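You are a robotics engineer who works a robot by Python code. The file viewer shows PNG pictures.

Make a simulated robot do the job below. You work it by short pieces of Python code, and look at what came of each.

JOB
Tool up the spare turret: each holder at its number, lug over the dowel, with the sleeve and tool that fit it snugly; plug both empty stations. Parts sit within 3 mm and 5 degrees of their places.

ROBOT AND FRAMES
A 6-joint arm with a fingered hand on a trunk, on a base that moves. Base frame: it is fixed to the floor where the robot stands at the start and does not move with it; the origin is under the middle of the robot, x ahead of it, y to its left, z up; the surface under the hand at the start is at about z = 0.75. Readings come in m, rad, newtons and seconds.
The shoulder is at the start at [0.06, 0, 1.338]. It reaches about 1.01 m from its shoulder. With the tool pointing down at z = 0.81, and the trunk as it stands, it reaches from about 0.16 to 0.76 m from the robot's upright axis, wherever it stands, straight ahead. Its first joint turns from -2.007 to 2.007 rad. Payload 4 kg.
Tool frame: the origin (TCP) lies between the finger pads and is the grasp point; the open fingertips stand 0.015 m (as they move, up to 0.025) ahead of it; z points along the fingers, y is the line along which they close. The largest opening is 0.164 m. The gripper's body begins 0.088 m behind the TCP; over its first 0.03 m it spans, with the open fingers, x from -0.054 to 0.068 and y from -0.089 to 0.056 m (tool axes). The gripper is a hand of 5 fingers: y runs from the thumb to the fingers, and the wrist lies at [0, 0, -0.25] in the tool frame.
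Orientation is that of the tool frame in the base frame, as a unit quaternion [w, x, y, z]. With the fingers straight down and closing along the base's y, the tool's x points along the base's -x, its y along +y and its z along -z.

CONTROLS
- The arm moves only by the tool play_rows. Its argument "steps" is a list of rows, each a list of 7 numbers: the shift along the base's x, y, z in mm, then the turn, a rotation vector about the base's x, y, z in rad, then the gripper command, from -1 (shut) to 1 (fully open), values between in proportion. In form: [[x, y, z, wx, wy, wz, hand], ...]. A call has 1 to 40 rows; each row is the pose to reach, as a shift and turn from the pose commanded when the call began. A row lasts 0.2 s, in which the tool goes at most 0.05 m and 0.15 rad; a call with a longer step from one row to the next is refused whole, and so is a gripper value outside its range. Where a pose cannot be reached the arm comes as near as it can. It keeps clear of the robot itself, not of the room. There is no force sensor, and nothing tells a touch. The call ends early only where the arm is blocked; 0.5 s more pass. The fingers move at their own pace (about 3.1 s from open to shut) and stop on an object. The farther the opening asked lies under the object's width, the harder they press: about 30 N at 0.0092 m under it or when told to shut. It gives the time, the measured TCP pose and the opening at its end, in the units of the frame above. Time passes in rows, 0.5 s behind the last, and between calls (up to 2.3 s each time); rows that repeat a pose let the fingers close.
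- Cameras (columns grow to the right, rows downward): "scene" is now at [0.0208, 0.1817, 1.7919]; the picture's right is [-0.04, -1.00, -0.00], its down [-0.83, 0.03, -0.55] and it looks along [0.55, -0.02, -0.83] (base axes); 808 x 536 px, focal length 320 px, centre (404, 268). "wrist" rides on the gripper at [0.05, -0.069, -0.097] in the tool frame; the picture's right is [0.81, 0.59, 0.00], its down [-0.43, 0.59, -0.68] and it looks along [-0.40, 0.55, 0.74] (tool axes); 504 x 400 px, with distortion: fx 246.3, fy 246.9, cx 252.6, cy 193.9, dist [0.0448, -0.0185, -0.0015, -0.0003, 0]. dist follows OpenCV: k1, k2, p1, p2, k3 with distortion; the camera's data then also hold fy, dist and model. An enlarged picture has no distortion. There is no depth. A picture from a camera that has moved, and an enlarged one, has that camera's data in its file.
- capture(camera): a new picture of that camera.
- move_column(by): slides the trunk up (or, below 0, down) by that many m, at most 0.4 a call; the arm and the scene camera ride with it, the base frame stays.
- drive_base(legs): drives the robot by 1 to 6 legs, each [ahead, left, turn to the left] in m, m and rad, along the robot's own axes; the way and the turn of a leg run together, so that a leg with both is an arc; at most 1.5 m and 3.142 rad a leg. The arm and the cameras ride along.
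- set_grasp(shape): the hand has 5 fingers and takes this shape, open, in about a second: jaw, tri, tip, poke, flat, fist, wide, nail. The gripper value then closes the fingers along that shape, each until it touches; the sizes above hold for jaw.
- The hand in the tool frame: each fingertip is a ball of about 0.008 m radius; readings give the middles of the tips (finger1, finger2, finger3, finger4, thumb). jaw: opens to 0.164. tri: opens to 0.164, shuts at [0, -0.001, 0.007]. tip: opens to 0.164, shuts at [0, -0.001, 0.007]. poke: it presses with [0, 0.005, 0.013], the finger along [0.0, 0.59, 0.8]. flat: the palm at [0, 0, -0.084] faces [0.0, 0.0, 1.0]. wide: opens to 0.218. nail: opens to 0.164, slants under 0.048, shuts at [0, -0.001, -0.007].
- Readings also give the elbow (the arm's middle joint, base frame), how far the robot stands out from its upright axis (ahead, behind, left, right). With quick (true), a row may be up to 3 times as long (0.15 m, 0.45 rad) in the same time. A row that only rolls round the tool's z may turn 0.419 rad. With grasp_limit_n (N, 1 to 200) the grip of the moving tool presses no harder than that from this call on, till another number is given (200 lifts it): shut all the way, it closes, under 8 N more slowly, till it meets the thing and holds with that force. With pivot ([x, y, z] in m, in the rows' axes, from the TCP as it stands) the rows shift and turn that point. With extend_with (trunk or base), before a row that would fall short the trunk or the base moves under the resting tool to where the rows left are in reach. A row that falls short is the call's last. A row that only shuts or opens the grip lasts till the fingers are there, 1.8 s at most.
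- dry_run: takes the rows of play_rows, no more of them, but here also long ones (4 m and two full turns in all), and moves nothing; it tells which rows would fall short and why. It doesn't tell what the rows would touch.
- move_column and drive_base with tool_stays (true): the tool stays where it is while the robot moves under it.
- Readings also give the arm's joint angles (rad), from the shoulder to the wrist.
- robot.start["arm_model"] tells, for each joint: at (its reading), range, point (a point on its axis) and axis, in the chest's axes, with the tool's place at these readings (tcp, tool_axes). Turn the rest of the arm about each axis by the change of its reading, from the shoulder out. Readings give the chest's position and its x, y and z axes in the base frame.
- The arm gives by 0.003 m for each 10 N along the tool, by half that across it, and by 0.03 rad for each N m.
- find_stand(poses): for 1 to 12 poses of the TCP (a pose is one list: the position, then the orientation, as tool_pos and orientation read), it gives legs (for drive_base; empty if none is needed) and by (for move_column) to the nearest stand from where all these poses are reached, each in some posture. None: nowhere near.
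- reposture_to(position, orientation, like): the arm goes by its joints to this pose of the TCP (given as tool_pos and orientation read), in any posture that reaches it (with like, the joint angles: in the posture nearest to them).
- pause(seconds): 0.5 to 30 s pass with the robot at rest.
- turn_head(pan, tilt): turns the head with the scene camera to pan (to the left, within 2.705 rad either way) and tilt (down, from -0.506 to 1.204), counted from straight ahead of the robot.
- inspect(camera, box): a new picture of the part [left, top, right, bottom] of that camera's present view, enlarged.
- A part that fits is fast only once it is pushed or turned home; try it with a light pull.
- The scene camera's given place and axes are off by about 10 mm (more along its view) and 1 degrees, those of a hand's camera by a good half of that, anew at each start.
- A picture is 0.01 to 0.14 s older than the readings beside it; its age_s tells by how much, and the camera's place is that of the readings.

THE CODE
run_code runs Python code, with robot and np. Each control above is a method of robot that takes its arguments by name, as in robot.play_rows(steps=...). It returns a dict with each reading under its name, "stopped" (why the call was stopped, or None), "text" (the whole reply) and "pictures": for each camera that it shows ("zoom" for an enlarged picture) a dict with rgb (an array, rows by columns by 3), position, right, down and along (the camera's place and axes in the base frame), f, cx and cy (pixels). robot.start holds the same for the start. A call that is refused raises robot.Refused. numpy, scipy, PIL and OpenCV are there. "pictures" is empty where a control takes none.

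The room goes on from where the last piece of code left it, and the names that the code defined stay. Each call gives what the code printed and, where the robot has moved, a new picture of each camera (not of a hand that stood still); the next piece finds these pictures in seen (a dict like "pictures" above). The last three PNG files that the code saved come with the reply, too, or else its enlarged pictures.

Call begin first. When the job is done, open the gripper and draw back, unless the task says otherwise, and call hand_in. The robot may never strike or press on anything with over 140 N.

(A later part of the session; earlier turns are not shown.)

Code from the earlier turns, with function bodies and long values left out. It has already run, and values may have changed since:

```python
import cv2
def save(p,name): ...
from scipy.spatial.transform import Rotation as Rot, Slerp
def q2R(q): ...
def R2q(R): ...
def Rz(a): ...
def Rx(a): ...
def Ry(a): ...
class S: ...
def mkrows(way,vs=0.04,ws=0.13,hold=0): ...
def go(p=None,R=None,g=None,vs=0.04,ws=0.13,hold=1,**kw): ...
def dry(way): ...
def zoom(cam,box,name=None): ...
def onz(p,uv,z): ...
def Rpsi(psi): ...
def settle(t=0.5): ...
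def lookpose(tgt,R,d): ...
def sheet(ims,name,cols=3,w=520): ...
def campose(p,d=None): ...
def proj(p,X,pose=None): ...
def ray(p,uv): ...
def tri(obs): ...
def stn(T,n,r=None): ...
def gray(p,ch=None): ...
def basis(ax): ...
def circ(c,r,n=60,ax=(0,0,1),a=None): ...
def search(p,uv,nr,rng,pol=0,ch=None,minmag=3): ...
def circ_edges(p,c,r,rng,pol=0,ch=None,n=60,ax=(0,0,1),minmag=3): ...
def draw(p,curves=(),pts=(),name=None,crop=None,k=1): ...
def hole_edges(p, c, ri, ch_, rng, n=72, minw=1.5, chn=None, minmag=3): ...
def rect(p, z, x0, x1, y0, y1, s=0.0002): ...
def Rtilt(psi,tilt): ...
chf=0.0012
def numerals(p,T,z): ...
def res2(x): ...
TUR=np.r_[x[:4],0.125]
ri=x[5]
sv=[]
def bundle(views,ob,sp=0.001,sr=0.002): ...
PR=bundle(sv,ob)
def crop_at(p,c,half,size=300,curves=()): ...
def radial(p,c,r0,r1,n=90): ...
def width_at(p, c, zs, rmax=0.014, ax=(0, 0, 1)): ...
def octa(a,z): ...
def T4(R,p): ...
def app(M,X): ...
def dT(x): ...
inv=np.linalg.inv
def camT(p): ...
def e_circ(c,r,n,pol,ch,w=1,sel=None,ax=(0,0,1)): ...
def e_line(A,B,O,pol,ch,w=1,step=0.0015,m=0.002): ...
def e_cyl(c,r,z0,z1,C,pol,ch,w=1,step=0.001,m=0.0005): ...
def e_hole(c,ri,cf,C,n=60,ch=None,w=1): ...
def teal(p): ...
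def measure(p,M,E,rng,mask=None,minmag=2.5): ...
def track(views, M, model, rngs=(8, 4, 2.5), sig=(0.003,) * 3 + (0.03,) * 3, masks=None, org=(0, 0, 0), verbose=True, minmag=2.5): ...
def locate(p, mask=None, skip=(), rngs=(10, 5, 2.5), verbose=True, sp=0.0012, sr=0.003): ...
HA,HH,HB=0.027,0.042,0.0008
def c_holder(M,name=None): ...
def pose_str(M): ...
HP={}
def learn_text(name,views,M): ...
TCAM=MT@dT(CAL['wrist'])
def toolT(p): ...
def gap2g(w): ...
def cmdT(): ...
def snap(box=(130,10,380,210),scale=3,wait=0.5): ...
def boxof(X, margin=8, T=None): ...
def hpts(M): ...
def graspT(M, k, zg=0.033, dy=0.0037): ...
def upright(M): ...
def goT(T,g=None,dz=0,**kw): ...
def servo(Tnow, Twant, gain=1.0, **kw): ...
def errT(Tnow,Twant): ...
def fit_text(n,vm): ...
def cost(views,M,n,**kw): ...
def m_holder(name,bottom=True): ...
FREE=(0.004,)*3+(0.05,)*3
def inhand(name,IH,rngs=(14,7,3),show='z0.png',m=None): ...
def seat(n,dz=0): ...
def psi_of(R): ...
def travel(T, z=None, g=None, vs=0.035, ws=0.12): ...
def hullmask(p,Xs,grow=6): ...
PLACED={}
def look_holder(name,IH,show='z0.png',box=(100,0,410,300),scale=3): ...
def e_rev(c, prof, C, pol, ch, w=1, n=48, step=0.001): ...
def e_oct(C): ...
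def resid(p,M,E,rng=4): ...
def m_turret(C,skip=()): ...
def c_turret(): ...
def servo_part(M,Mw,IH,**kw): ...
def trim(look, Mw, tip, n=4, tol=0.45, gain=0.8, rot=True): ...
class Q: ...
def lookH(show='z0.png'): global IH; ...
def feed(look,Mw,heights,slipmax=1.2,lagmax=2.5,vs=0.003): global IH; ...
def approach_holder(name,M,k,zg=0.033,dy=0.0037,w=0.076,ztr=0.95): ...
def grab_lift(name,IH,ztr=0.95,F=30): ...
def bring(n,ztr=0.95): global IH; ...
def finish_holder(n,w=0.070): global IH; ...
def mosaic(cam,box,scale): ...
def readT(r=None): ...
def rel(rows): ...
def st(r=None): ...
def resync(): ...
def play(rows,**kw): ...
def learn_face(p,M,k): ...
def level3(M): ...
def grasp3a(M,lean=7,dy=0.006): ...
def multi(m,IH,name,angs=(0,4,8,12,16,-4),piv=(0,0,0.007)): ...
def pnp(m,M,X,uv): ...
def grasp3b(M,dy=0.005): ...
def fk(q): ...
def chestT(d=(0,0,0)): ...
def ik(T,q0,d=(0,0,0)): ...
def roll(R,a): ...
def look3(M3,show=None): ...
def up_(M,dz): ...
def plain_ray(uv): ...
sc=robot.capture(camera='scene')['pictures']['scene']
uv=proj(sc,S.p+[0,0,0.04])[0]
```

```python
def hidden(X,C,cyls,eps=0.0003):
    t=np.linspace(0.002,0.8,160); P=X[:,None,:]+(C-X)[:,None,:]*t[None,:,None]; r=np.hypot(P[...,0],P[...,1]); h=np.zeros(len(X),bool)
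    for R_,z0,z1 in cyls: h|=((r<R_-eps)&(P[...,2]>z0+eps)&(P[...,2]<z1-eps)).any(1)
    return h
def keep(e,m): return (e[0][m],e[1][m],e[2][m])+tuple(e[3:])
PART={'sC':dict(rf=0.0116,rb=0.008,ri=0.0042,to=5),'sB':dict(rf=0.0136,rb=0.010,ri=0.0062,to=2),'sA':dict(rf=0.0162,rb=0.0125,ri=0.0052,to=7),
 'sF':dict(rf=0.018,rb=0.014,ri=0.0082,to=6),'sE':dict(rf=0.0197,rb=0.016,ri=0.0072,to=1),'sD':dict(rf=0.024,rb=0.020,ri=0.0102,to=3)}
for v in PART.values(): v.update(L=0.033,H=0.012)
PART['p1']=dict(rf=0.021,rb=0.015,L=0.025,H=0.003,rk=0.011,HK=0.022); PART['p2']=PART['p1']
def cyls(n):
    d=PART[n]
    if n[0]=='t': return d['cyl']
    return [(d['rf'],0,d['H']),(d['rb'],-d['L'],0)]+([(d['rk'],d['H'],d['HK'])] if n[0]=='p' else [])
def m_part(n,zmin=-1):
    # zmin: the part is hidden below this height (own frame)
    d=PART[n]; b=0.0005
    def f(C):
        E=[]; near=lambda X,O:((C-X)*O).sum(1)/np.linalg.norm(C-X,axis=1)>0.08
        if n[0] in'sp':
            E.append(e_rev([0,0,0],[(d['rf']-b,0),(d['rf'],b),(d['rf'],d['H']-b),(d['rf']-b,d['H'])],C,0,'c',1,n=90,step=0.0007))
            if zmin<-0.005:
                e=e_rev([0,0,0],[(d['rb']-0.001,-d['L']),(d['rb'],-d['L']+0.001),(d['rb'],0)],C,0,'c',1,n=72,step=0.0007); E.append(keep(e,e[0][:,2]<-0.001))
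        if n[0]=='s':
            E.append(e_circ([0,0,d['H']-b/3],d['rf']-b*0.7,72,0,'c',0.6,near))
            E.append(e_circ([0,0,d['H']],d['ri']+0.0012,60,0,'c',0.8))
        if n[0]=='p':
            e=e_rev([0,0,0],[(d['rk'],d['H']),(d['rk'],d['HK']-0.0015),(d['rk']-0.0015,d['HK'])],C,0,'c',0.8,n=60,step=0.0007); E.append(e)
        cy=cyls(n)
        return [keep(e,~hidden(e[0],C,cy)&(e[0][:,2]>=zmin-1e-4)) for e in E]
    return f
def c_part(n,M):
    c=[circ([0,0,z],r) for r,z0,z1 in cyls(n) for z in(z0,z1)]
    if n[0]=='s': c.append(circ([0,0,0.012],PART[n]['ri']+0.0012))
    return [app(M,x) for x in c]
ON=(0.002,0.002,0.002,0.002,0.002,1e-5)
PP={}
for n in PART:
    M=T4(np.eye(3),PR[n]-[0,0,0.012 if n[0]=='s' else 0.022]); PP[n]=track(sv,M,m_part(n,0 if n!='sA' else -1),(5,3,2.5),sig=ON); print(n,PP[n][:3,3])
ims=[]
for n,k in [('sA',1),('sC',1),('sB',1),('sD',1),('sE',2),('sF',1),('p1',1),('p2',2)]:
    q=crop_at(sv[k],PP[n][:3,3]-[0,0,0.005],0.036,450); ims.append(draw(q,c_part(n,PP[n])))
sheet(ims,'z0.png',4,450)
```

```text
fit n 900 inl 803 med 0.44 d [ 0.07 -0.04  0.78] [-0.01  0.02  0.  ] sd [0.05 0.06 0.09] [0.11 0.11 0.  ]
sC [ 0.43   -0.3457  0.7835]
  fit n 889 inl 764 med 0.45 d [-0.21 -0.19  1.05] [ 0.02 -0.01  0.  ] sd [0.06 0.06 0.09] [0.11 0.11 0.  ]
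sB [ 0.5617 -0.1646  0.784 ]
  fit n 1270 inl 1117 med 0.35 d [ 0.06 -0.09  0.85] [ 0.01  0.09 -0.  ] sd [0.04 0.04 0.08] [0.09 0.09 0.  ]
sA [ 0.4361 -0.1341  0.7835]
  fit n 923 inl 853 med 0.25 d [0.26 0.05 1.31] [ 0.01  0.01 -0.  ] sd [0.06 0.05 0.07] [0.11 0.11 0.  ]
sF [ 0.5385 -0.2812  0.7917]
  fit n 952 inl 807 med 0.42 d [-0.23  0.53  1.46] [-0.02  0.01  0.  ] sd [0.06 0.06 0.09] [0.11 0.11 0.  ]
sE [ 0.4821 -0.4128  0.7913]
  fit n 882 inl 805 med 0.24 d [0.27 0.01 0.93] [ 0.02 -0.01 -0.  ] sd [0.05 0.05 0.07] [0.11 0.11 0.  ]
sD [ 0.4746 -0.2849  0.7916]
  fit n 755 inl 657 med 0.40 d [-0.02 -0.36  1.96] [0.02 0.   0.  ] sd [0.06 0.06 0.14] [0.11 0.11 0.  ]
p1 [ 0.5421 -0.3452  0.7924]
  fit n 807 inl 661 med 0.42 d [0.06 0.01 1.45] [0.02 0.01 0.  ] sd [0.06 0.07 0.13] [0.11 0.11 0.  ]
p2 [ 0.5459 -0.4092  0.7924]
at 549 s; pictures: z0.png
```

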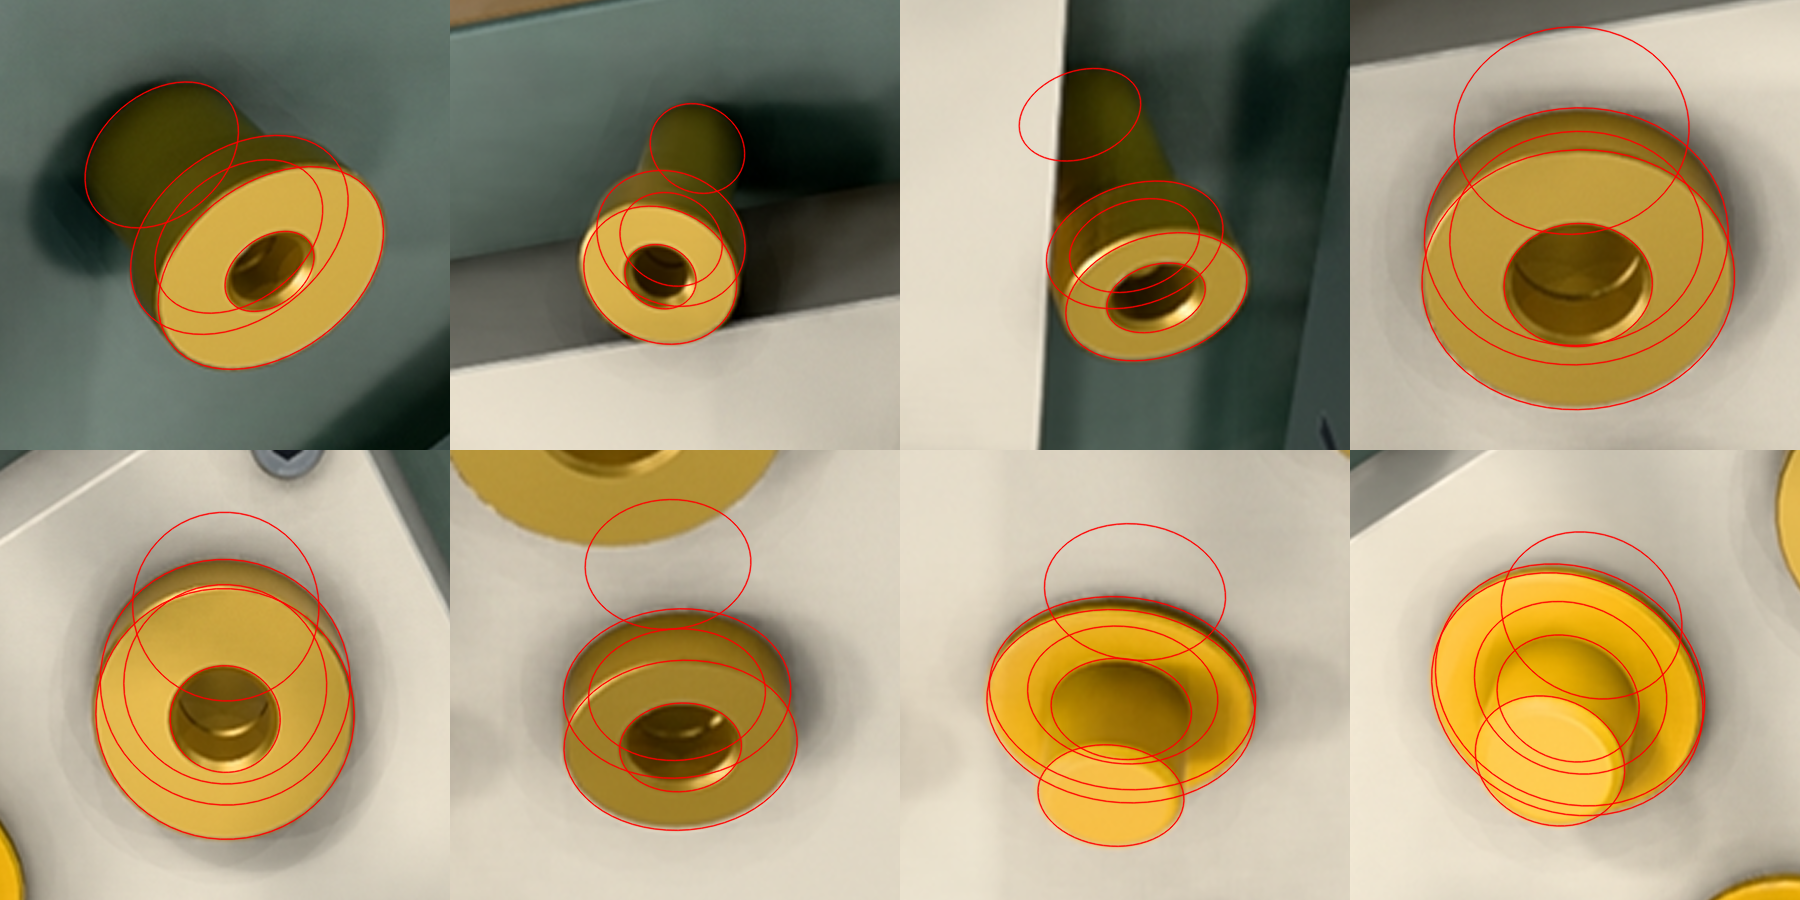

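```python
TOOL={'t1':dict(r=0.004,top=0.8478,to='sC'),'t2':dict(r=0.005,top=0.8617,to='sA'),'t3':dict(r=0.006,top=0.8987,to='sB'),'t5':dict(r=0.007,top=0.893,to='sE'),'t4':dict(r=0.010,top=0.8826,to='sD'),'t6':dict(r=0.008,top=0.845,to='sF')}
for n,d in TOOL.items():
    z0=0.7505 if n=='t6' else 0.7615; xy=(PR[n+'b'][:2]+PR[n+'t'][:2])/2 if n!='t6' else PR['t6t'][:2]
    d['Lt']=d['top']-z0; d['cyl']=[(d['r'],0,d['Lt'])] if n!='t6' else [(0.008,0,0.07),(0.013,0.068,0.095)]; PART[n]=d; PP[n]=T4(np.eye(3),np.r_[xy,z0])
RACK=T4(Rz(3.35),np.r_[(PR['cFL'][:2]+PR['cBR'][:2])/2,0.7915])
def sd_box(P,hw):
    d=np.abs(P)-hw; return np.linalg.norm(np.maximum(d,0),axis=1)+np.minimum(d.max(1),0)
def sd_cyl(P,r,z0,z1):
    d=np.c_[np.hypot(P[:,0],P[:,1])-r,np.abs(P[:,2]-(z0+z1)/2)-(z1-z0)/2]; return np.linalg.norm(np.maximum(d,0),axis=1)+np.minimum(d.max(1),0)
def sd_world(P,skip=()):
    D={}
    for n,M in PLACED.items():
        if n not in skip: D[n]=sd_box(app(inv(M),P)-[0,0,HH/2],np.array([HA,HA,HH/2]))
    for n,M in PP.items():
        if n not in skip: Q_=app(inv(M),P); D[n]=np.min([sd_cyl(Q_,*c) for c in cyls(n)],0)
    if 'rack' not in skip: D['rack']=sd_box(app(inv(RACK),P)+[0,0,0.03],np.array([0.1316,0.1316,0.03]))
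    if 'tur' not in skip:
        a=TUR[3]+np.arange(8)*np.pi/4; h=((P[:,:2]-TUR[:2])@np.array([np.cos(a),np.sin(a)])).max(1)-0.165; d=np.c_[h,P[:,2]-TUR[2]-0.001]
        D['tur']=np.linalg.norm(np.maximum(d,0),axis=1)+np.minimum(d.max(1),0)
    D['table']=P[:,2]-0.7505
    return D
def hand_pts(w,shape='jaw'):
    P=[];Rr=[]
    for i,a in enumerate(np.radians([-18,54,126,198,-90])):
        r=w/2+0.008; ch=[(r,0.007),(r+0.011,-0.016),(np.interp(w,[0,0.024,0.057,0.076,0.164],[0.037,0.053,0.066,0.069,0.075]),-0.042),(0.046,-0.095)]
        if shape!='jaw' and i in(0,3): ch=[(0.119,-0.011),(0.107,-0.033),(0.088,-0.06),(0.046,-0.095)]
        for (r0,z0),(r1,z1),k0,k1 in zip(ch,ch[1:],(0.008,0.0105,0.012),(0.0105,0.012,0.011)):
            for t in np.linspace(0,1,8): rr=r0+(r1-r0)*t; P.append([rr*np.cos(a),rr*np.sin(a),z0+(z1-z0)*t]); Rr.append(k0+(k1-k0)*t)
    P+=[[0.05,-0.069,-0.10],[0,0,-0.135]];Rr+=[0.022,0.05]
    return np.array(P),np.array(Rr)
def clear(T,w,skip=(),shape='jaw'):
    P,Rr=hand_pts(w,shape); D=sd_world(app(T,P),skip); D={k:(v-Rr).min() for k,v in D.items()}; k=min(D,key=D.get); return D[k],k
def best_psi(p,w,want,span=45,skip=(),shape='jaw'):
    c=[(min(clear(T4(Rpsi(a),p),w,skip,shape)[0],0.014)-abs(a-want)*4e-5,a) for a in np.arange(want-span,want+span+1,3)]; a=max(c)[1]
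    d,k=clear(T4(Rpsi(a),p),w,skip,shape); print('  psi',a,'clearance %.1f mm to'%(d*1000),k); return a
def occluded(X,C,skip):
    t=np.linspace(0.004,0.9,110); P=(X[:,None,:]+(C-X)[:,None,:]*t[None,:,None]).reshape(-1,3)
    D=sd_world(P,tuple(skip)+('rack','tur')); D.pop('table'); return (np.min(list(D.values()),0).reshape(len(X),-1)<0.0012).any(1)
def m_scene(C,held=None):
    far=[n for n,M in PP.items() if np.linalg.norm(M[:2,3]-TUR[:2])>0.2]+[held]
    E=m_turret(C,[int(n[1]) for n in PLACED]); E=[keep(e,~occluded(e[0],C,far)) for e in E if len(e[0])]
    for n,M in PLACED.items():
        for e in m_holder(n,bottom=False)(app(inv(M),C)):
            if len(e[0]):
                e=(app(M,e[0]),e[1]@M[:3,:3].T,e[2]@M[:3,:3].T,e[3],e[4],e[5]*0.8); e=keep(e,np.arange(len(e[0]))%2==0); E.append(keep(e,~occluded(e[0],C,far+[n])))
    return E
def locate2(p,mask=None,held=None,rngs=(10,5,2.5),sp=0.0012,sr=0.003):
    p.pop('fix',None); C,Rc=campose(p); E=m_scene(C,held)
    M=track(p,np.eye(4),lambda C:E,rngs,(sp,)*3+(sr,)*3,mask,org=C)
    Mi=inv(M); p['fix']=np.r_[app(Mi,C)-C,Rot.from_matrix(Mi[:3,:3]).as_rotvec()]
def ppts(n,M): return np.concatenate(c_part(n,M))
def approach_part(n,psi,zg,w,zmin,ztr=0.97,hover=0.04,off=(0,0),sig=ON,vs=0.006,pre=0.0):
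    M=PP[n]; G=lambda M:T4(Rpsi(psi),M[:3,3]+[off[0],off[1],zg+0.007]); travel(G(M),z=ztr,g=gap2g(w))
    if S.stopped: return
    go(hold=3); goT(G(M),dz=hover,vs=0.02)
    if S.stopped: return
    for dz in (hover,0.0):
        m=snap(boxof(ppts(n,M),14),3.5); M=track(m,M,m_part(n,zmin),(18,9,4,3),sig=sig); print('  ',n,M[:3,3],'hand err',errT(toolT(m),G(M)))
        draw(m,c_part(n,M),S.ms[0][1][S.inl],'z0.png',k=1.5)
        if S.inl.sum()<60: print('weak fit'); return
        if dz: servo(toolT(m),up_(G(M),dz+pre)); go(S.p-[0,0,dz],vs=vs)
    e=errT(toolT(m),G(M))[0]
    if np.hypot(*e[:2])>0.6 or abs(e[2])>0.6:
        go(S.p-e/1000*0.8); m=snap(boxof(ppts(n,M),14),3.5); M=track(m,M,m_part(n,zmin),(14,7,3),sig=sig); print('  ',n,M[:3,3],'hand err',errT(toolT(m),G(M)))
        draw(m,c_part(n,M),S.ms[0][1][S.inl],'z0.png',k=1.5)
    return inv(toolT(m))@M
name='p1'; psi=best_psi(PP[name][:3,3]+[0,0,0.021],0.036,-50,skip=[name,'rack'])
best_psi(stn(TUR,4)+[0,0,0.022],0.036,-186,skip=['tur']); best_psi(stn(TUR,8)+[0,0,0.022],0.036,-6,skip=['tur'])
robot.turn_head(pan=-0.1,tilt=1.1)
IH=approach_part(name,psi,0.014,0.036,0); st()
```

```text
psi -83 clearance 13.1 mm to p2
  psi -222 clearance 11.8 mm to T3
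  psi 30 clearance 12.0 mm to T7
  fit n 61 inl 41 med 0.40 d [0.29 0.62 0.09] [0.   0.01 0.  ] sd [0.31 0.2  0.98] [0.11 0.11 0.  ]
   p1 [ 0.5424 -0.3445  0.7925] hand err (array([-1.04, -2.38, 40.91]), array([-0.07,  0.08, -0.  ]))
weak fit
t 558.3 cmd [ 0.5421 -0.3452  0.8534] read-cmd [-0.05 -1.44  0.79] [-0.09  0.08 -0.03] gap 0.0354 q [0.438, 0.752, 0.0, 1.885, 0.0, 0.504, -0.564]
at 558 s; pictures: scene, wrist, z0.png
```

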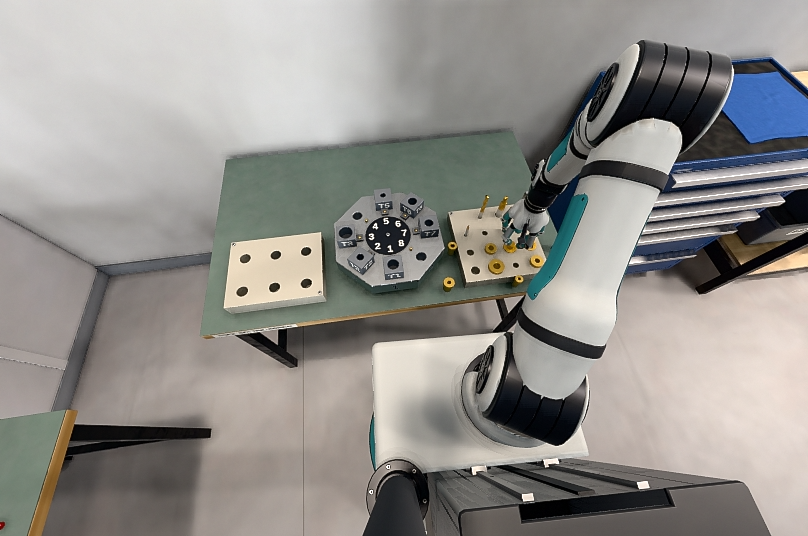

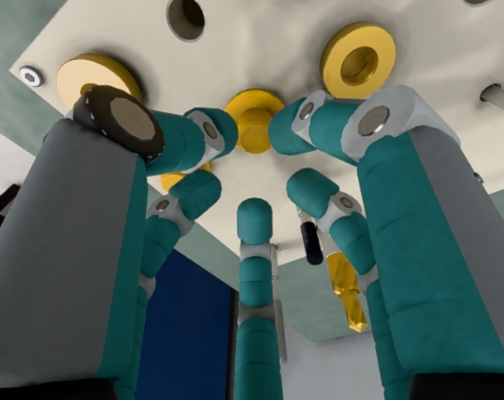

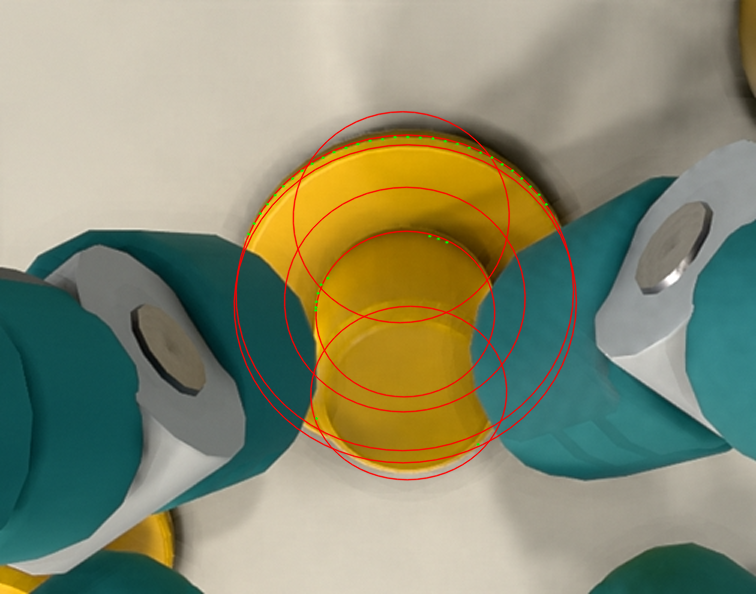

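```python
IH=approach_part(name,psi,0.014,0.038,0,ztr=0.89,hover=0.075); st()
```

```text
fit n 164 inl 129 med 0.29 d [ 0.44 -0.8  -2.35] [ 0.01  0.02 -0.  ] sd [0.16 0.1  0.5 ] [0.11 0.11 0.  ]
   p1 [ 0.5426 -0.346   0.7901] hand err (array([ 0.82, -1.27, 76.3 ]), array([-0.1 ,  0.07, -0.04]))
  fit n 121 inl 104 med 0.25 d [-0.15  1.6   1.67] [ 0.   -0.01  0.  ] sd [0.16 0.09 0.25] [0.11 0.11 0.  ]
   p1 [ 0.5424 -0.3444  0.7917] hand err (array([-1.18,  0.22, -0.82]), array([-0.11,  0.04, -0.05]))
  fit n 122 inl 102 med 0.32 d [ 0.22 -0.07  0.63] [-0.01  0.    0.  ] sd [0.16 0.09 0.25] [0.11 0.11 0.  ]
   p1 [ 0.5427 -0.3444  0.7924] hand err (array([-0.3 ,  0.17,  0.36]), array([-0.09,  0.17, -0.01]))
t 566.2 cmd [ 0.5423 -0.3441  0.8128] read-cmd [ 0.13 -1.53  1.03] [-0.19  0.14 -0.07] gap 0.0371 q [0.433, 0.846, 0.0, 1.854, 0.0, 0.44, -0.559]
at 566 s; pictures: scene, wrist, z0.png
```

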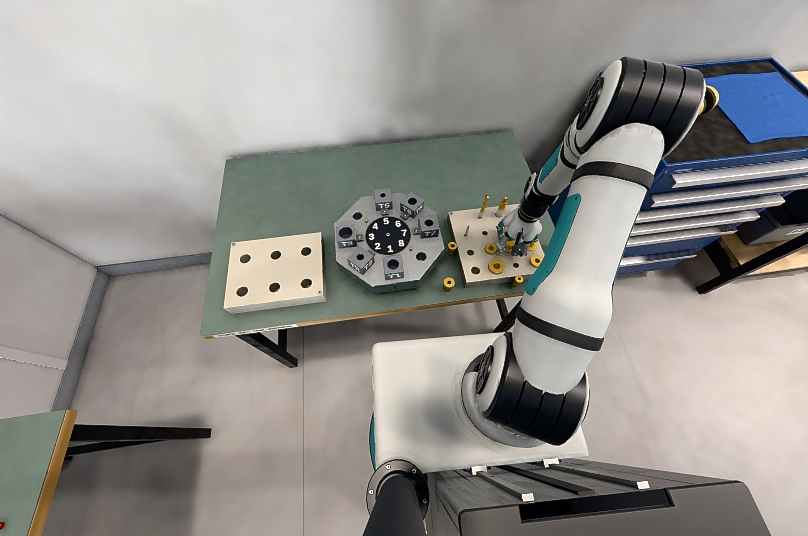

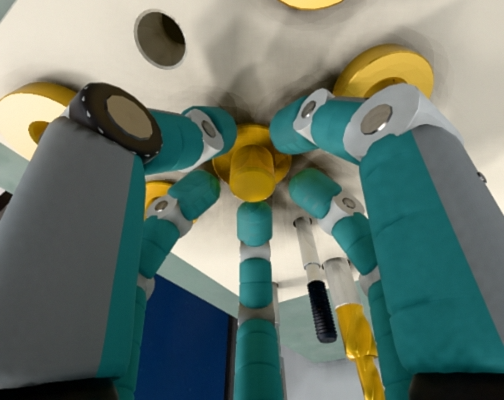

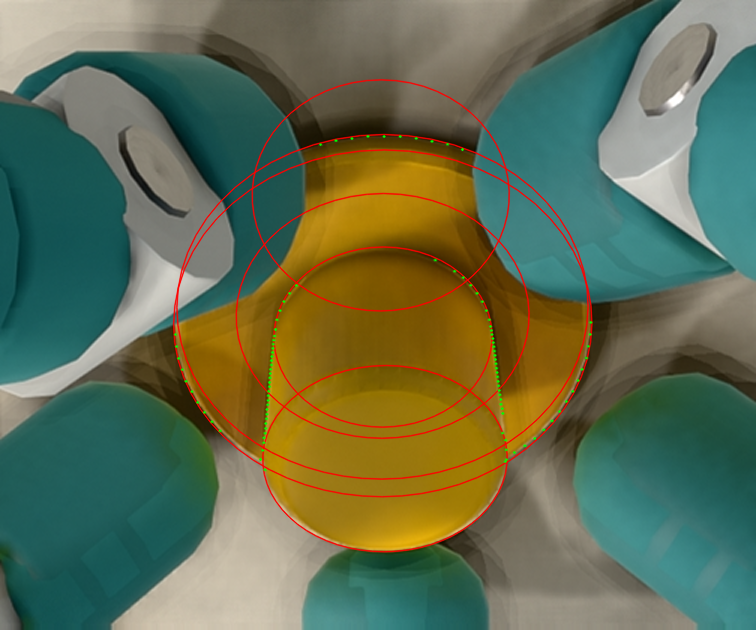

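```python
def hidden(X,C,cyls,eps=0.0003):
    t=np.linspace(0.002,0.8,160); P=X[:,None,:]+(C-X)[:,None,:]*t[None,:,None]; r=np.hypot(P[...,0],P[...,1]); h=np.zeros(len(X),bool)
    for R_,z0,z1 in cyls:
        b=min(0.0018,(z1-z0)/3); h|=((r<R_-eps)&(P[...,2]>z0+eps)&(P[...,2]<z1-eps)&((R_-r)+np.minimum(P[...,2]-z0,z1-P[...,2])>b)).any(1)
    return h
HELD=(0.002,0.002,0.0015,0.03,0.03,1e-5)
def inhand_p(n,IH,m=None,zmin=-1,rngs=(14,7,3),show='z0.png',sig=HELD,scale=4):
    if m is None: m=snap(boxof(ppts(n,cmdT()@IH),12),scale)
    T=toolT(m); org=app(inv(IH),[0,0,0.007]); M=track(m,T@IH,m_part(n,zmin),rngs,sig=sig,org=org); S.pts=S.ms[0][1][S.inl]
    if show: draw(m,c_part(n,M),S.pts,show,k=1.5)
    return inv(T)@M,m
def ihs(IH): return 'origin %s tilt %s'%(np.round(IH[:3,3]*1000,2),np.round(np.degrees(IH[:2,2]),2))
print(ihs(IH)); go(g=-1,hold=2,grasp_limit_n=20); print(S.last['finger_gap'],S.last['fingertips'])
IH,m=inhand_p(name,IH,zmin=0,show='z1.png'); print(ihs(IH))
go(S.p+[0,0,0.012],vs=0.004); go(S.p+[0,0,0.04],vs=0.008); print(S.last['finger_gap'],S.last['fingertips'])
IH,m=inhand_p(name,IH,zmin=0); print(ihs(IH))
```

```text
origin [-0.18  0.34 21.36] tilt [-0.09 -0.16]
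0.0168 [[0.0136, -0.0056, 0.0066], [0.01, 0.013, 0.0063], [-0.0104, 0.0128, 0.0058], [-0.0146, -0.0055, 0.0054], [0.0001, -0.0148, 0.0067]]
  fit n 52 inl 39 med 0.28 d [1.35 0.51 1.14] [ 0.36  0.48 -0.  ] sd [0.28 0.16 0.62] [1.2  1.38 0.  ]
origin [ 0.27  1.62 20.22] tilt [-0.51  0.28]
0.0168 [[0.0136, -0.0056, 0.0066], [0.01, 0.013, 0.0063], [-0.0104, 0.0128, 0.0058], [-0.0146, -0.0055, 0.0054], [0.0001, -0.0148, 0.0067]]
  fit n 37 inl 21 med 0.68 d [-2.01  0.73  0.96] [ 0.23  0.06 -0.  ] sd [0.37 0.18 0.51] [1.31 1.61 0.  ]
origin [ 1.28 -0.28 19.25] tilt [-0.75  0.31]
at 572 s; pictures: scene, wrist, z1.png, z0.png
```

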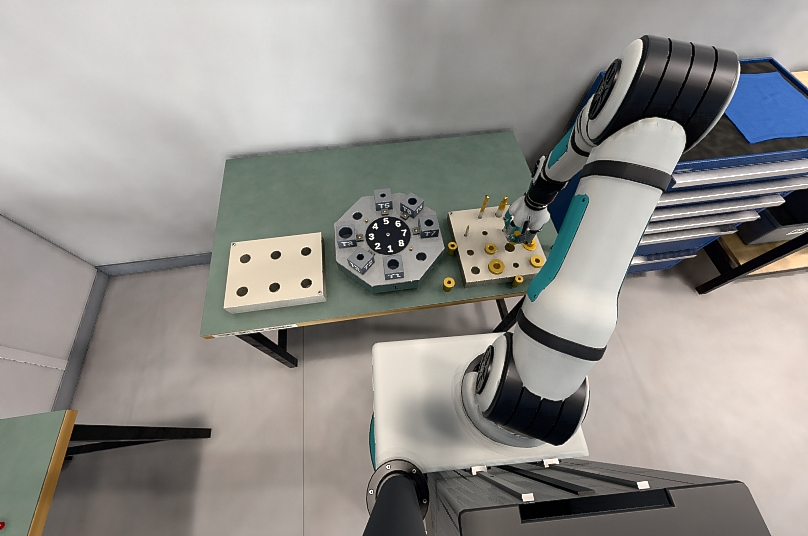

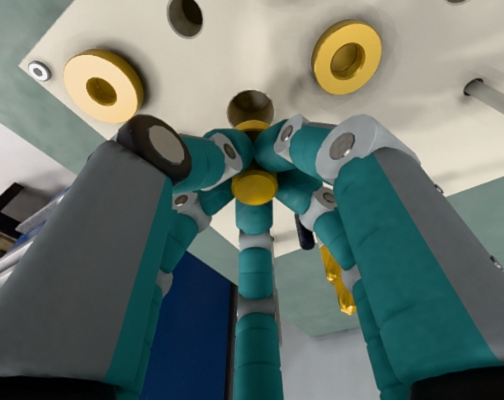

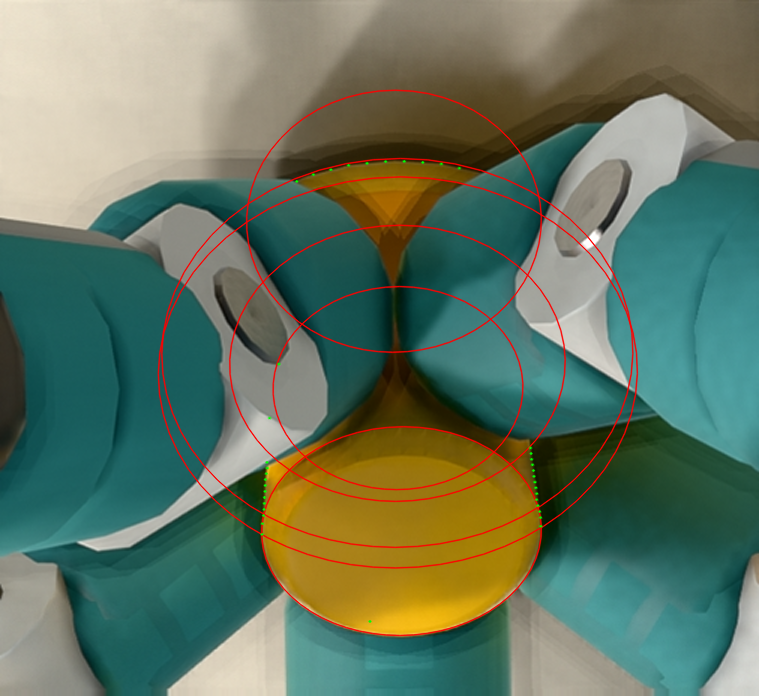

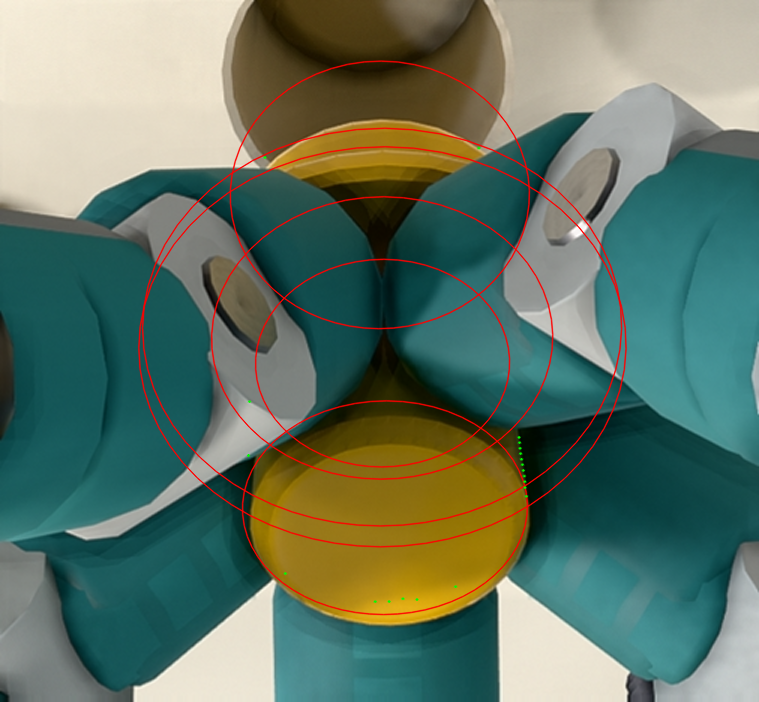

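```python
def finger_dist(p,Xw):
    # nearest pass of the sight line from each point to any finger, minus its radius
    T=toolT(p); X=app(inv(T),Xw); C=TCAM[:3,3]; w=p['read']['finger_gap']
    if 'hp' not in p:
        P,Rr=hand_pts(w+0.004,p['read']['shape']); p['hp']=(P[:-2],Rr[:-2])
    P,Rr=p['hp']; d=C-X; L=np.linalg.norm(d,axis=1); d/=L[:,None]
    V=P[None]-X[:,None]; t=(V*d[:,None]).sum(2); dist=np.linalg.norm(V-t[...,None]*d[:,None],axis=2)-Rr
    return np.where(t>0.002,dist,1).min(1)
def measure(p,M,E,rng,mask=None,minmag=2.5):
    out=[];H,W=p['rgb'].shape[:2];C,Rc=ps=campose(p)
    for X,Tn,O,pol,ch,w in E:
        if len(X)==0: continue
        Xw=app(M,X); uv=proj(p,Xw,ps); t=proj(p,app(M,X+Tn*1e-4),ps)-uv; o=proj(p,app(M,X+O*1e-4),ps)-uv
        nr=np.stack([t[:,1],-t[:,0]],1);nr/=np.linalg.norm(nr,axis=1)[:,None]+1e-12; nr*=np.where((nr*o).sum(1)<0,-1,1)[:,None]
        e,ok=search(p,uv,nr,rng,pol,ch,minmag); ok&=((Xw-C)@Rc[:,2])>0.02
        i=np.clip(e[:,1],0,H-1).astype(int);j=np.clip(e[:,0],0,W-1).astype(int)
        if p.get('cam')=='wrist':
            fd=finger_dist(p,Xw); ok&=(fd>-0.004)&(~teal(p)[i,j]|(fd>0.003))
        else: ok&=~teal(p)[i,j]
        if mask is not None: ok&=~mask[i,j]
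        out.append((X[ok],e[ok],nr[ok],np.full(ok.sum(),w)))
    return [np.concatenate(v) for v in zip(*out)]
IHs=T4(IH[:3,:3],[0,0.3,0.0205]) ; IHs[:3,3]=[0,0.0003,0.0205]
IH,_=inhand_p(name,IHs,m=m,zmin=0,rngs=(10,5,3)); print(ihs(IH))
sc=robot.capture(camera='scene')['pictures']['scene']; sc['cam']='scene'; uv=proj(sc,S.p)[0]
z=zoom('scene',[uv[0]-45,uv[1]-30,uv[0]+45,uv[1]+30],'z1.png')
```

```text
fit n 47 inl 27 med 0.60 d [-1.96  1.49  2.33] [-1.01  1.02  0.  ] sd [0.3  0.14 0.38] [0.92 1.44 0.  ]
origin [ 1.48 -1.72 18.14] tilt [0.14 1.44]
at 572 s; pictures: z0.png, z1.png
```

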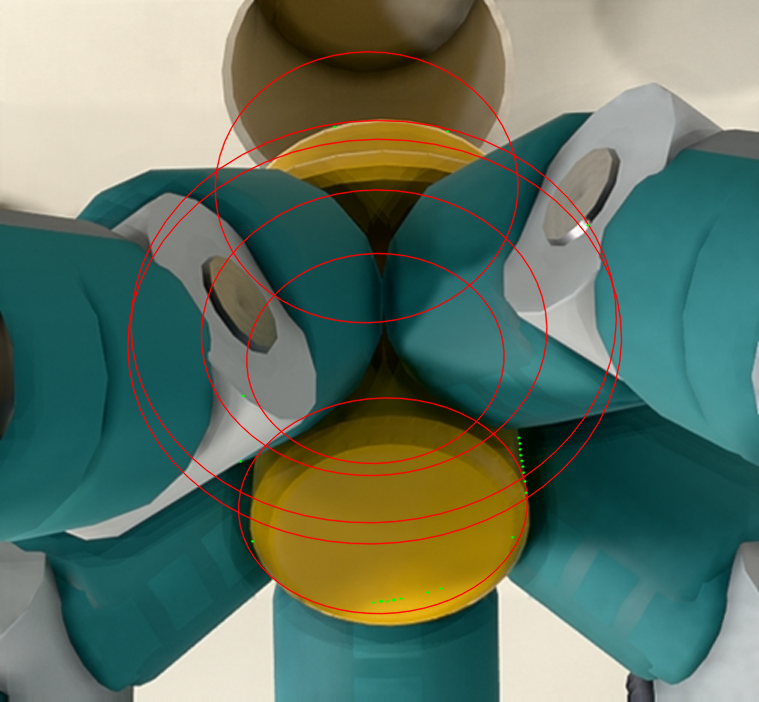

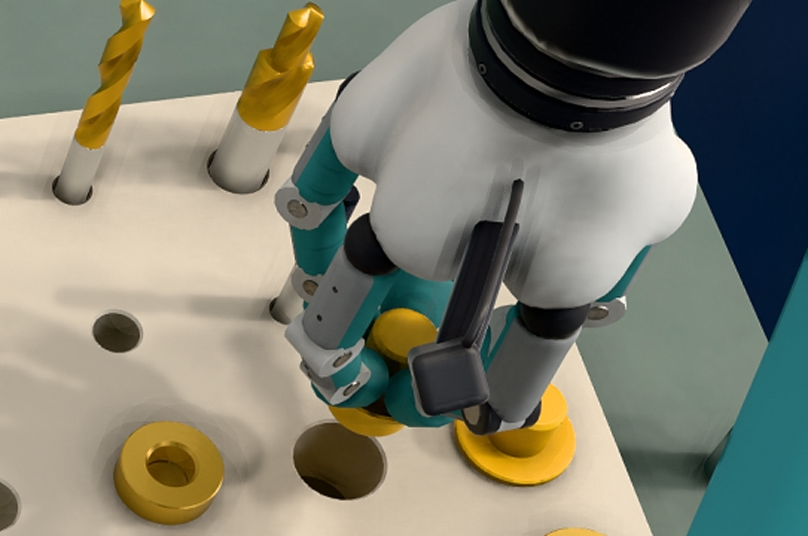

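```python
def finger_dist(p,Xw):
    T=toolT(p); X=app(inv(T),Xw); C=TCAM[:3,3]; w=p['read']['finger_gap']
    P,Rr=hand_pts(w+0.004,p['read']['shape']); P,Rr=P[:-2],Rr[:-2]; i=np.arange(len(P))//24; tm=np.where((i==0)|(i==4),0.002,0.025)
    d=C-X; L=np.linalg.norm(d,axis=1); d/=L[:,None]
    V=P[None]-X[:,None]; t=(V*d[:,None]).sum(2); dist=np.linalg.norm(V-t[...,None]*d[:,None],axis=2)-Rr
    return np.where((t>tm)&((tm<0.01)|(np.linalg.norm(X[:,:2],axis=1)[:,None]>0.03)),dist,1).min(1)
for L in (0.016,0.018,0.020):
    PART['p1']['L']=L; IH,_=inhand_p(name,IHs,m=m,zmin=-1,rngs=(8,4,3),show=f'z{int(L*500)-8}.png'); print(L,ihs(IH))
```

```text
fit n 48 inl 35 med 0.15 d [-0.21  1.    0.5 ] [-0.51 -1.62  0.  ] sd [0.41 0.2  0.53] [0.44 0.63 0.  ]
0.016 origin [ 0.84  0.58 19.98] tilt [-0.04 -1.24]
  fit n 41 inl 31 med 0.19 d [ 0.96  0.5  -0.66] [-1.11 -1.9  -0.  ] sd [0.81 0.33 0.87] [0.5  1.08 0.  ]
0.018 origin [ 0.07  1.72 21.14] tilt [ 0.59 -1.44]
  fit n 39 inl 29 med 0.35 d [-1.67  1.49  2.16] [ 0.08  1.43 -0.  ] sd [0.36 0.16 0.44] [0.86 0.73 0.  ]
0.02 origin [ 1.71 -1.5  18.31] tilt [-1.    1.72]
at 572 s; pictures: z0.png, z1.png, z2.png
```

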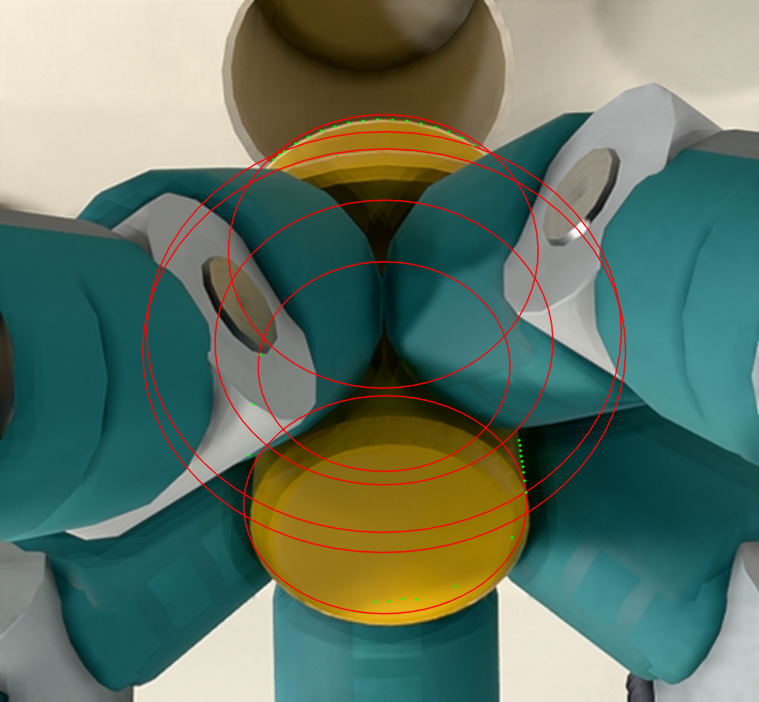

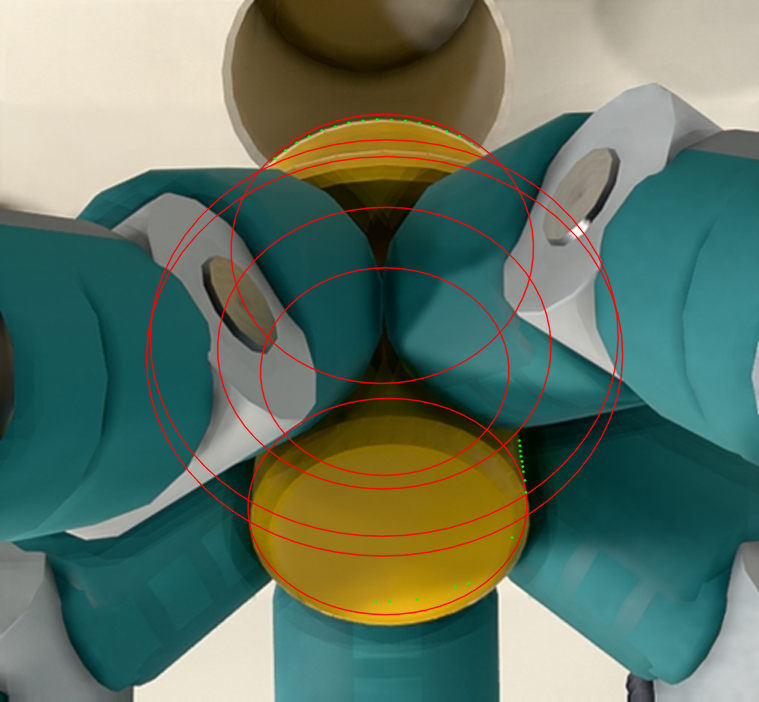

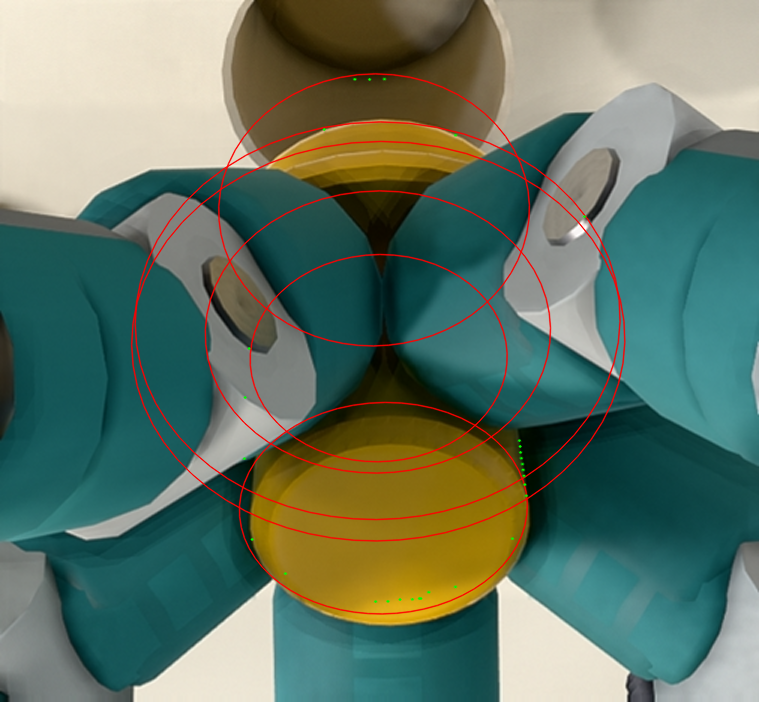

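```python
out=[]
for HK in (0.022,0.023,0.024,0.025):
    for H in (0.003,0.004):
        PART['p1'].update(HK=HK,H=H); r=[]
        for n in ('p1','p2'):
            M=track(sv,T4(np.eye(3),np.r_[PP[n][:2,3],0.7915]),m_part(n,0),(4,3),sig=ON,verbose=False); r+=[S.inl.sum(),round(M[2,3]*1000,2)]
        out.append((HK,H,r))
for o in out: print(o)
HK,H,_=max(out,key=lambda o:o[2][0]+o[2][2]); PART['p1'].update(HK=HK,H=H)
IHs[:3,3]=[0,0.0003,0.0212]
for i,L in enumerate((0.016,0.018)):
    PART['p1']['L']=L; IH,_=inhand_p(name,IHs,m=m,zmin=-1,rngs=(10,5,3),show=f'z{i}.png'); print(L,ihs(IH))
```

```text
(0.022, 0.003, [np.int64(668), np.float64(793.04), np.int64(657), np.float64(792.77)])
(0.022, 0.004, [np.int64(609), np.float64(791.64), np.int64(637), np.float64(791.47)])
(0.023, 0.003, [np.int64(735), np.float64(792.42), np.int64(724), np.float64(792.35)])
(0.023, 0.004, [np.int64(703), np.float64(791.85), np.int64(703), np.float64(791.76)])
(0.024, 0.003, [np.int64(734), np.float64(791.88), np.int64(748), np.float64(791.9)])
(0.024, 0.004, [np.int64(781), np.float64(791.52), np.int64(792), np.float64(791.43)])
(0.025, 0.003, [np.int64(653), np.float64(791.97), np.int64(685), np.float64(791.96)])
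(0.025, 0.004, [np.int64(767), np.float64(791.17), np.int64(779), np.float64(791.09)])
  fit n 71 inl 66 med 0.24 d [0.85 0.64 1.  ] [0.31 0.86 0.  ] sd [0.47 0.22 0.48] [0.44 0.74 0.  ]
0.016 origin [ 0.62  1.02 20.2 ] tilt [-1.16  1.12]
  fit n 70 inl 67 med 0.09 d [1.54 0.32 0.25] [-0.53 -0.34  0.  ] sd [0.22 0.12 0.27] [0.37 0.37 0.  ]
0.018 origin [-0.01  1.94 20.96] tilt [-0.18  0.03]
at 572 s; pictures: z0.png, z1.png
```

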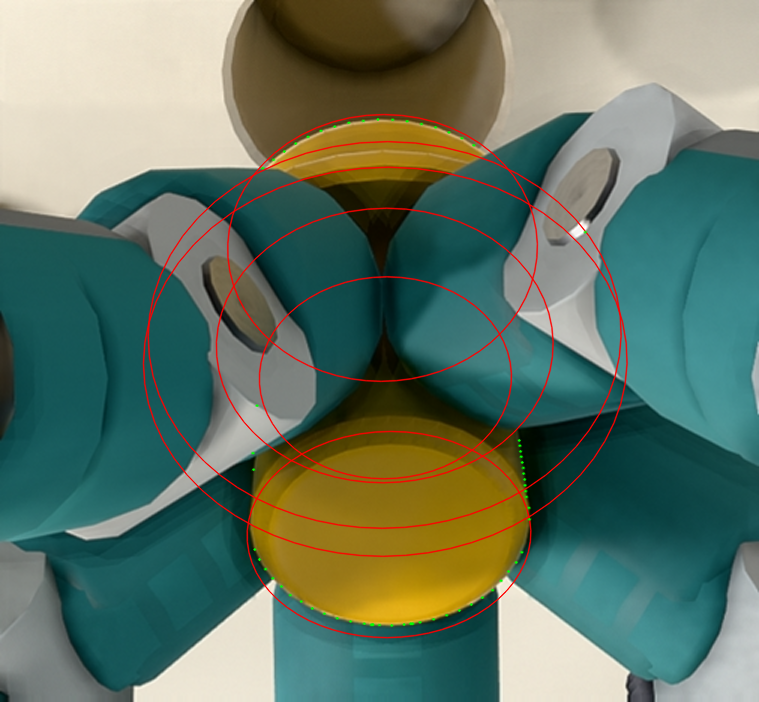

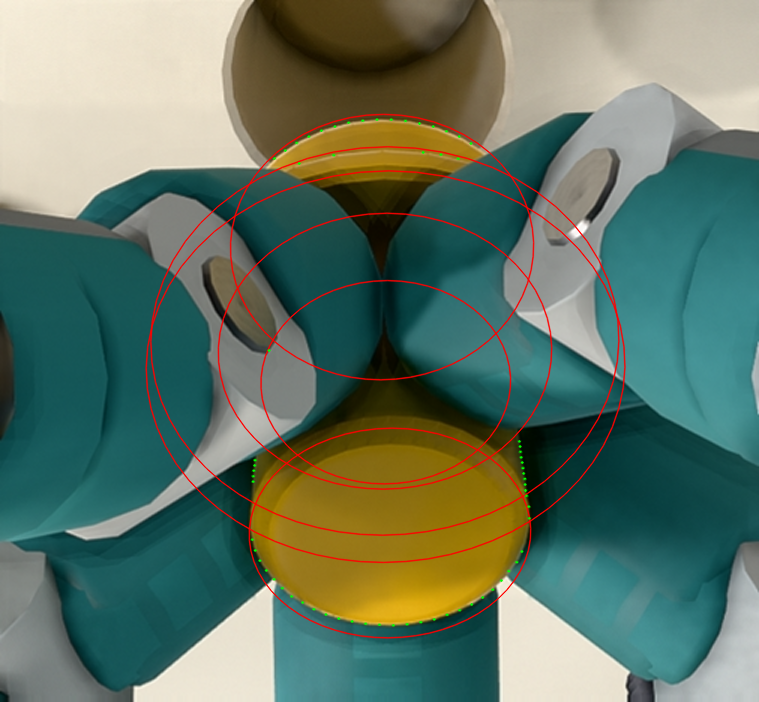

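```python
def alignz(M,Mw):
    # Mw turned about its z to M's heading
    a=np.degrees(np.arctan2(M[1,0],M[0,0])); return T4(Rz(a),Mw[:3,3])
S.zmin=-1
def lookP(show='z0.png',box=(70,0,440,290),scale=3):
    global IH
    with Q():
        m=snap(box,scale); T=toolT(m)
        zmin=S.zhide-(T@IH)[2,3] if S.zhide is not None else -1
        IH,_=inhand_p(name,IH,m=m,zmin=zmin,show=None,rngs=(10,5,3),sig=S.sig); pts=S.pts; S.npart=len(pts)
        M=toolT(m)@IH; mk=hullmask(m,[app(M,np.r_[circ([0,0,max(z0,zmin)],r),circ([0,0,z1],r)]) for r,z0,z1 in cyls(name) if z1>zmin],4)
        locate2(m,mk,name); M=toolT(m)@IH; S.nscene=S.inl.sum()
    if show: draw(m,c_part(name,M)+S.extra,np.r_[pts,S.ms[0][1][S.inl]],show,k=1.4)
    return IH,M,m
def tipof(n): return np.array([0,0,-PART[n]['L'] if n[0]!='t' else 0])
def bringP(dest,psi,ztr=0.97,gap0=0.02,gap1=0.004,ztop=None):
    # dest: place of the part's origin when seated; ztop: height of the hole's mouth
    global IH
    S.zhide=None; tip=tipof(name); ztop=dest[2] if ztop is None else ztop
    Mh=Rpsi(psi)@IH[:3,:3]; W=lambda gp:T4(Rz(np.degrees(np.arctan2(Mh[1,0],Mh[0,0]))),np.r_[dest[:2],ztop+gp-tip[2]])
    Tt=W(gap0)@inv(IH); travel(Tt,z=max(ztr,Tt[2,3]))
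    if S.stopped: return
    goT(Tt,vs=0.015); IH,M,m=lookP(); print(' ',errT(M,W(gap0)),ihs(IH),S.npart,S.nscene)
    servo_part(M,W(gap1+0.002),IH,vs=0.006)
    r=trim(lookP,W(gap1),tip,gain=0.6,tol=0.4,n=5); print(' ',ihs(IH),S.npart,S.nscene); S.W0=T4(W(0)[:3,:3],dest); S.zhide=ztop; return r
S.sig=HELD; S.extra=[circ(stn(TUR,4)-[0,0,chf],ri)]
IH,M,m=bringP(stn(TUR,4)+[0,0,0.001],-222); st()
```

```text
(array([0.55, 0.86, 0.7 ]), array([-0.23,  0.48, -0.05])) origin [-0.02  2.21 21.15] tilt [-0.04 -0.29] 78 363
   >> tip err [ 0.05 -0.3   1.51] rot [ 0.06 -0.04 -0.03]
  origin [-0.04  2.23 21.17] tilt [-0.02 -0.29] 75 300
t 581.8 cmd [0.6802 0.1302 0.8695] read-cmd [-0.14 -1.44  0.16] [ 0.06  0.05 -0.14] gap 0.0162 q [-0.419, 1.002, 0.0, 1.311, 0.005, 0.82, 2.716]
at 582 s; pictures: scene, wrist, z0.png
```

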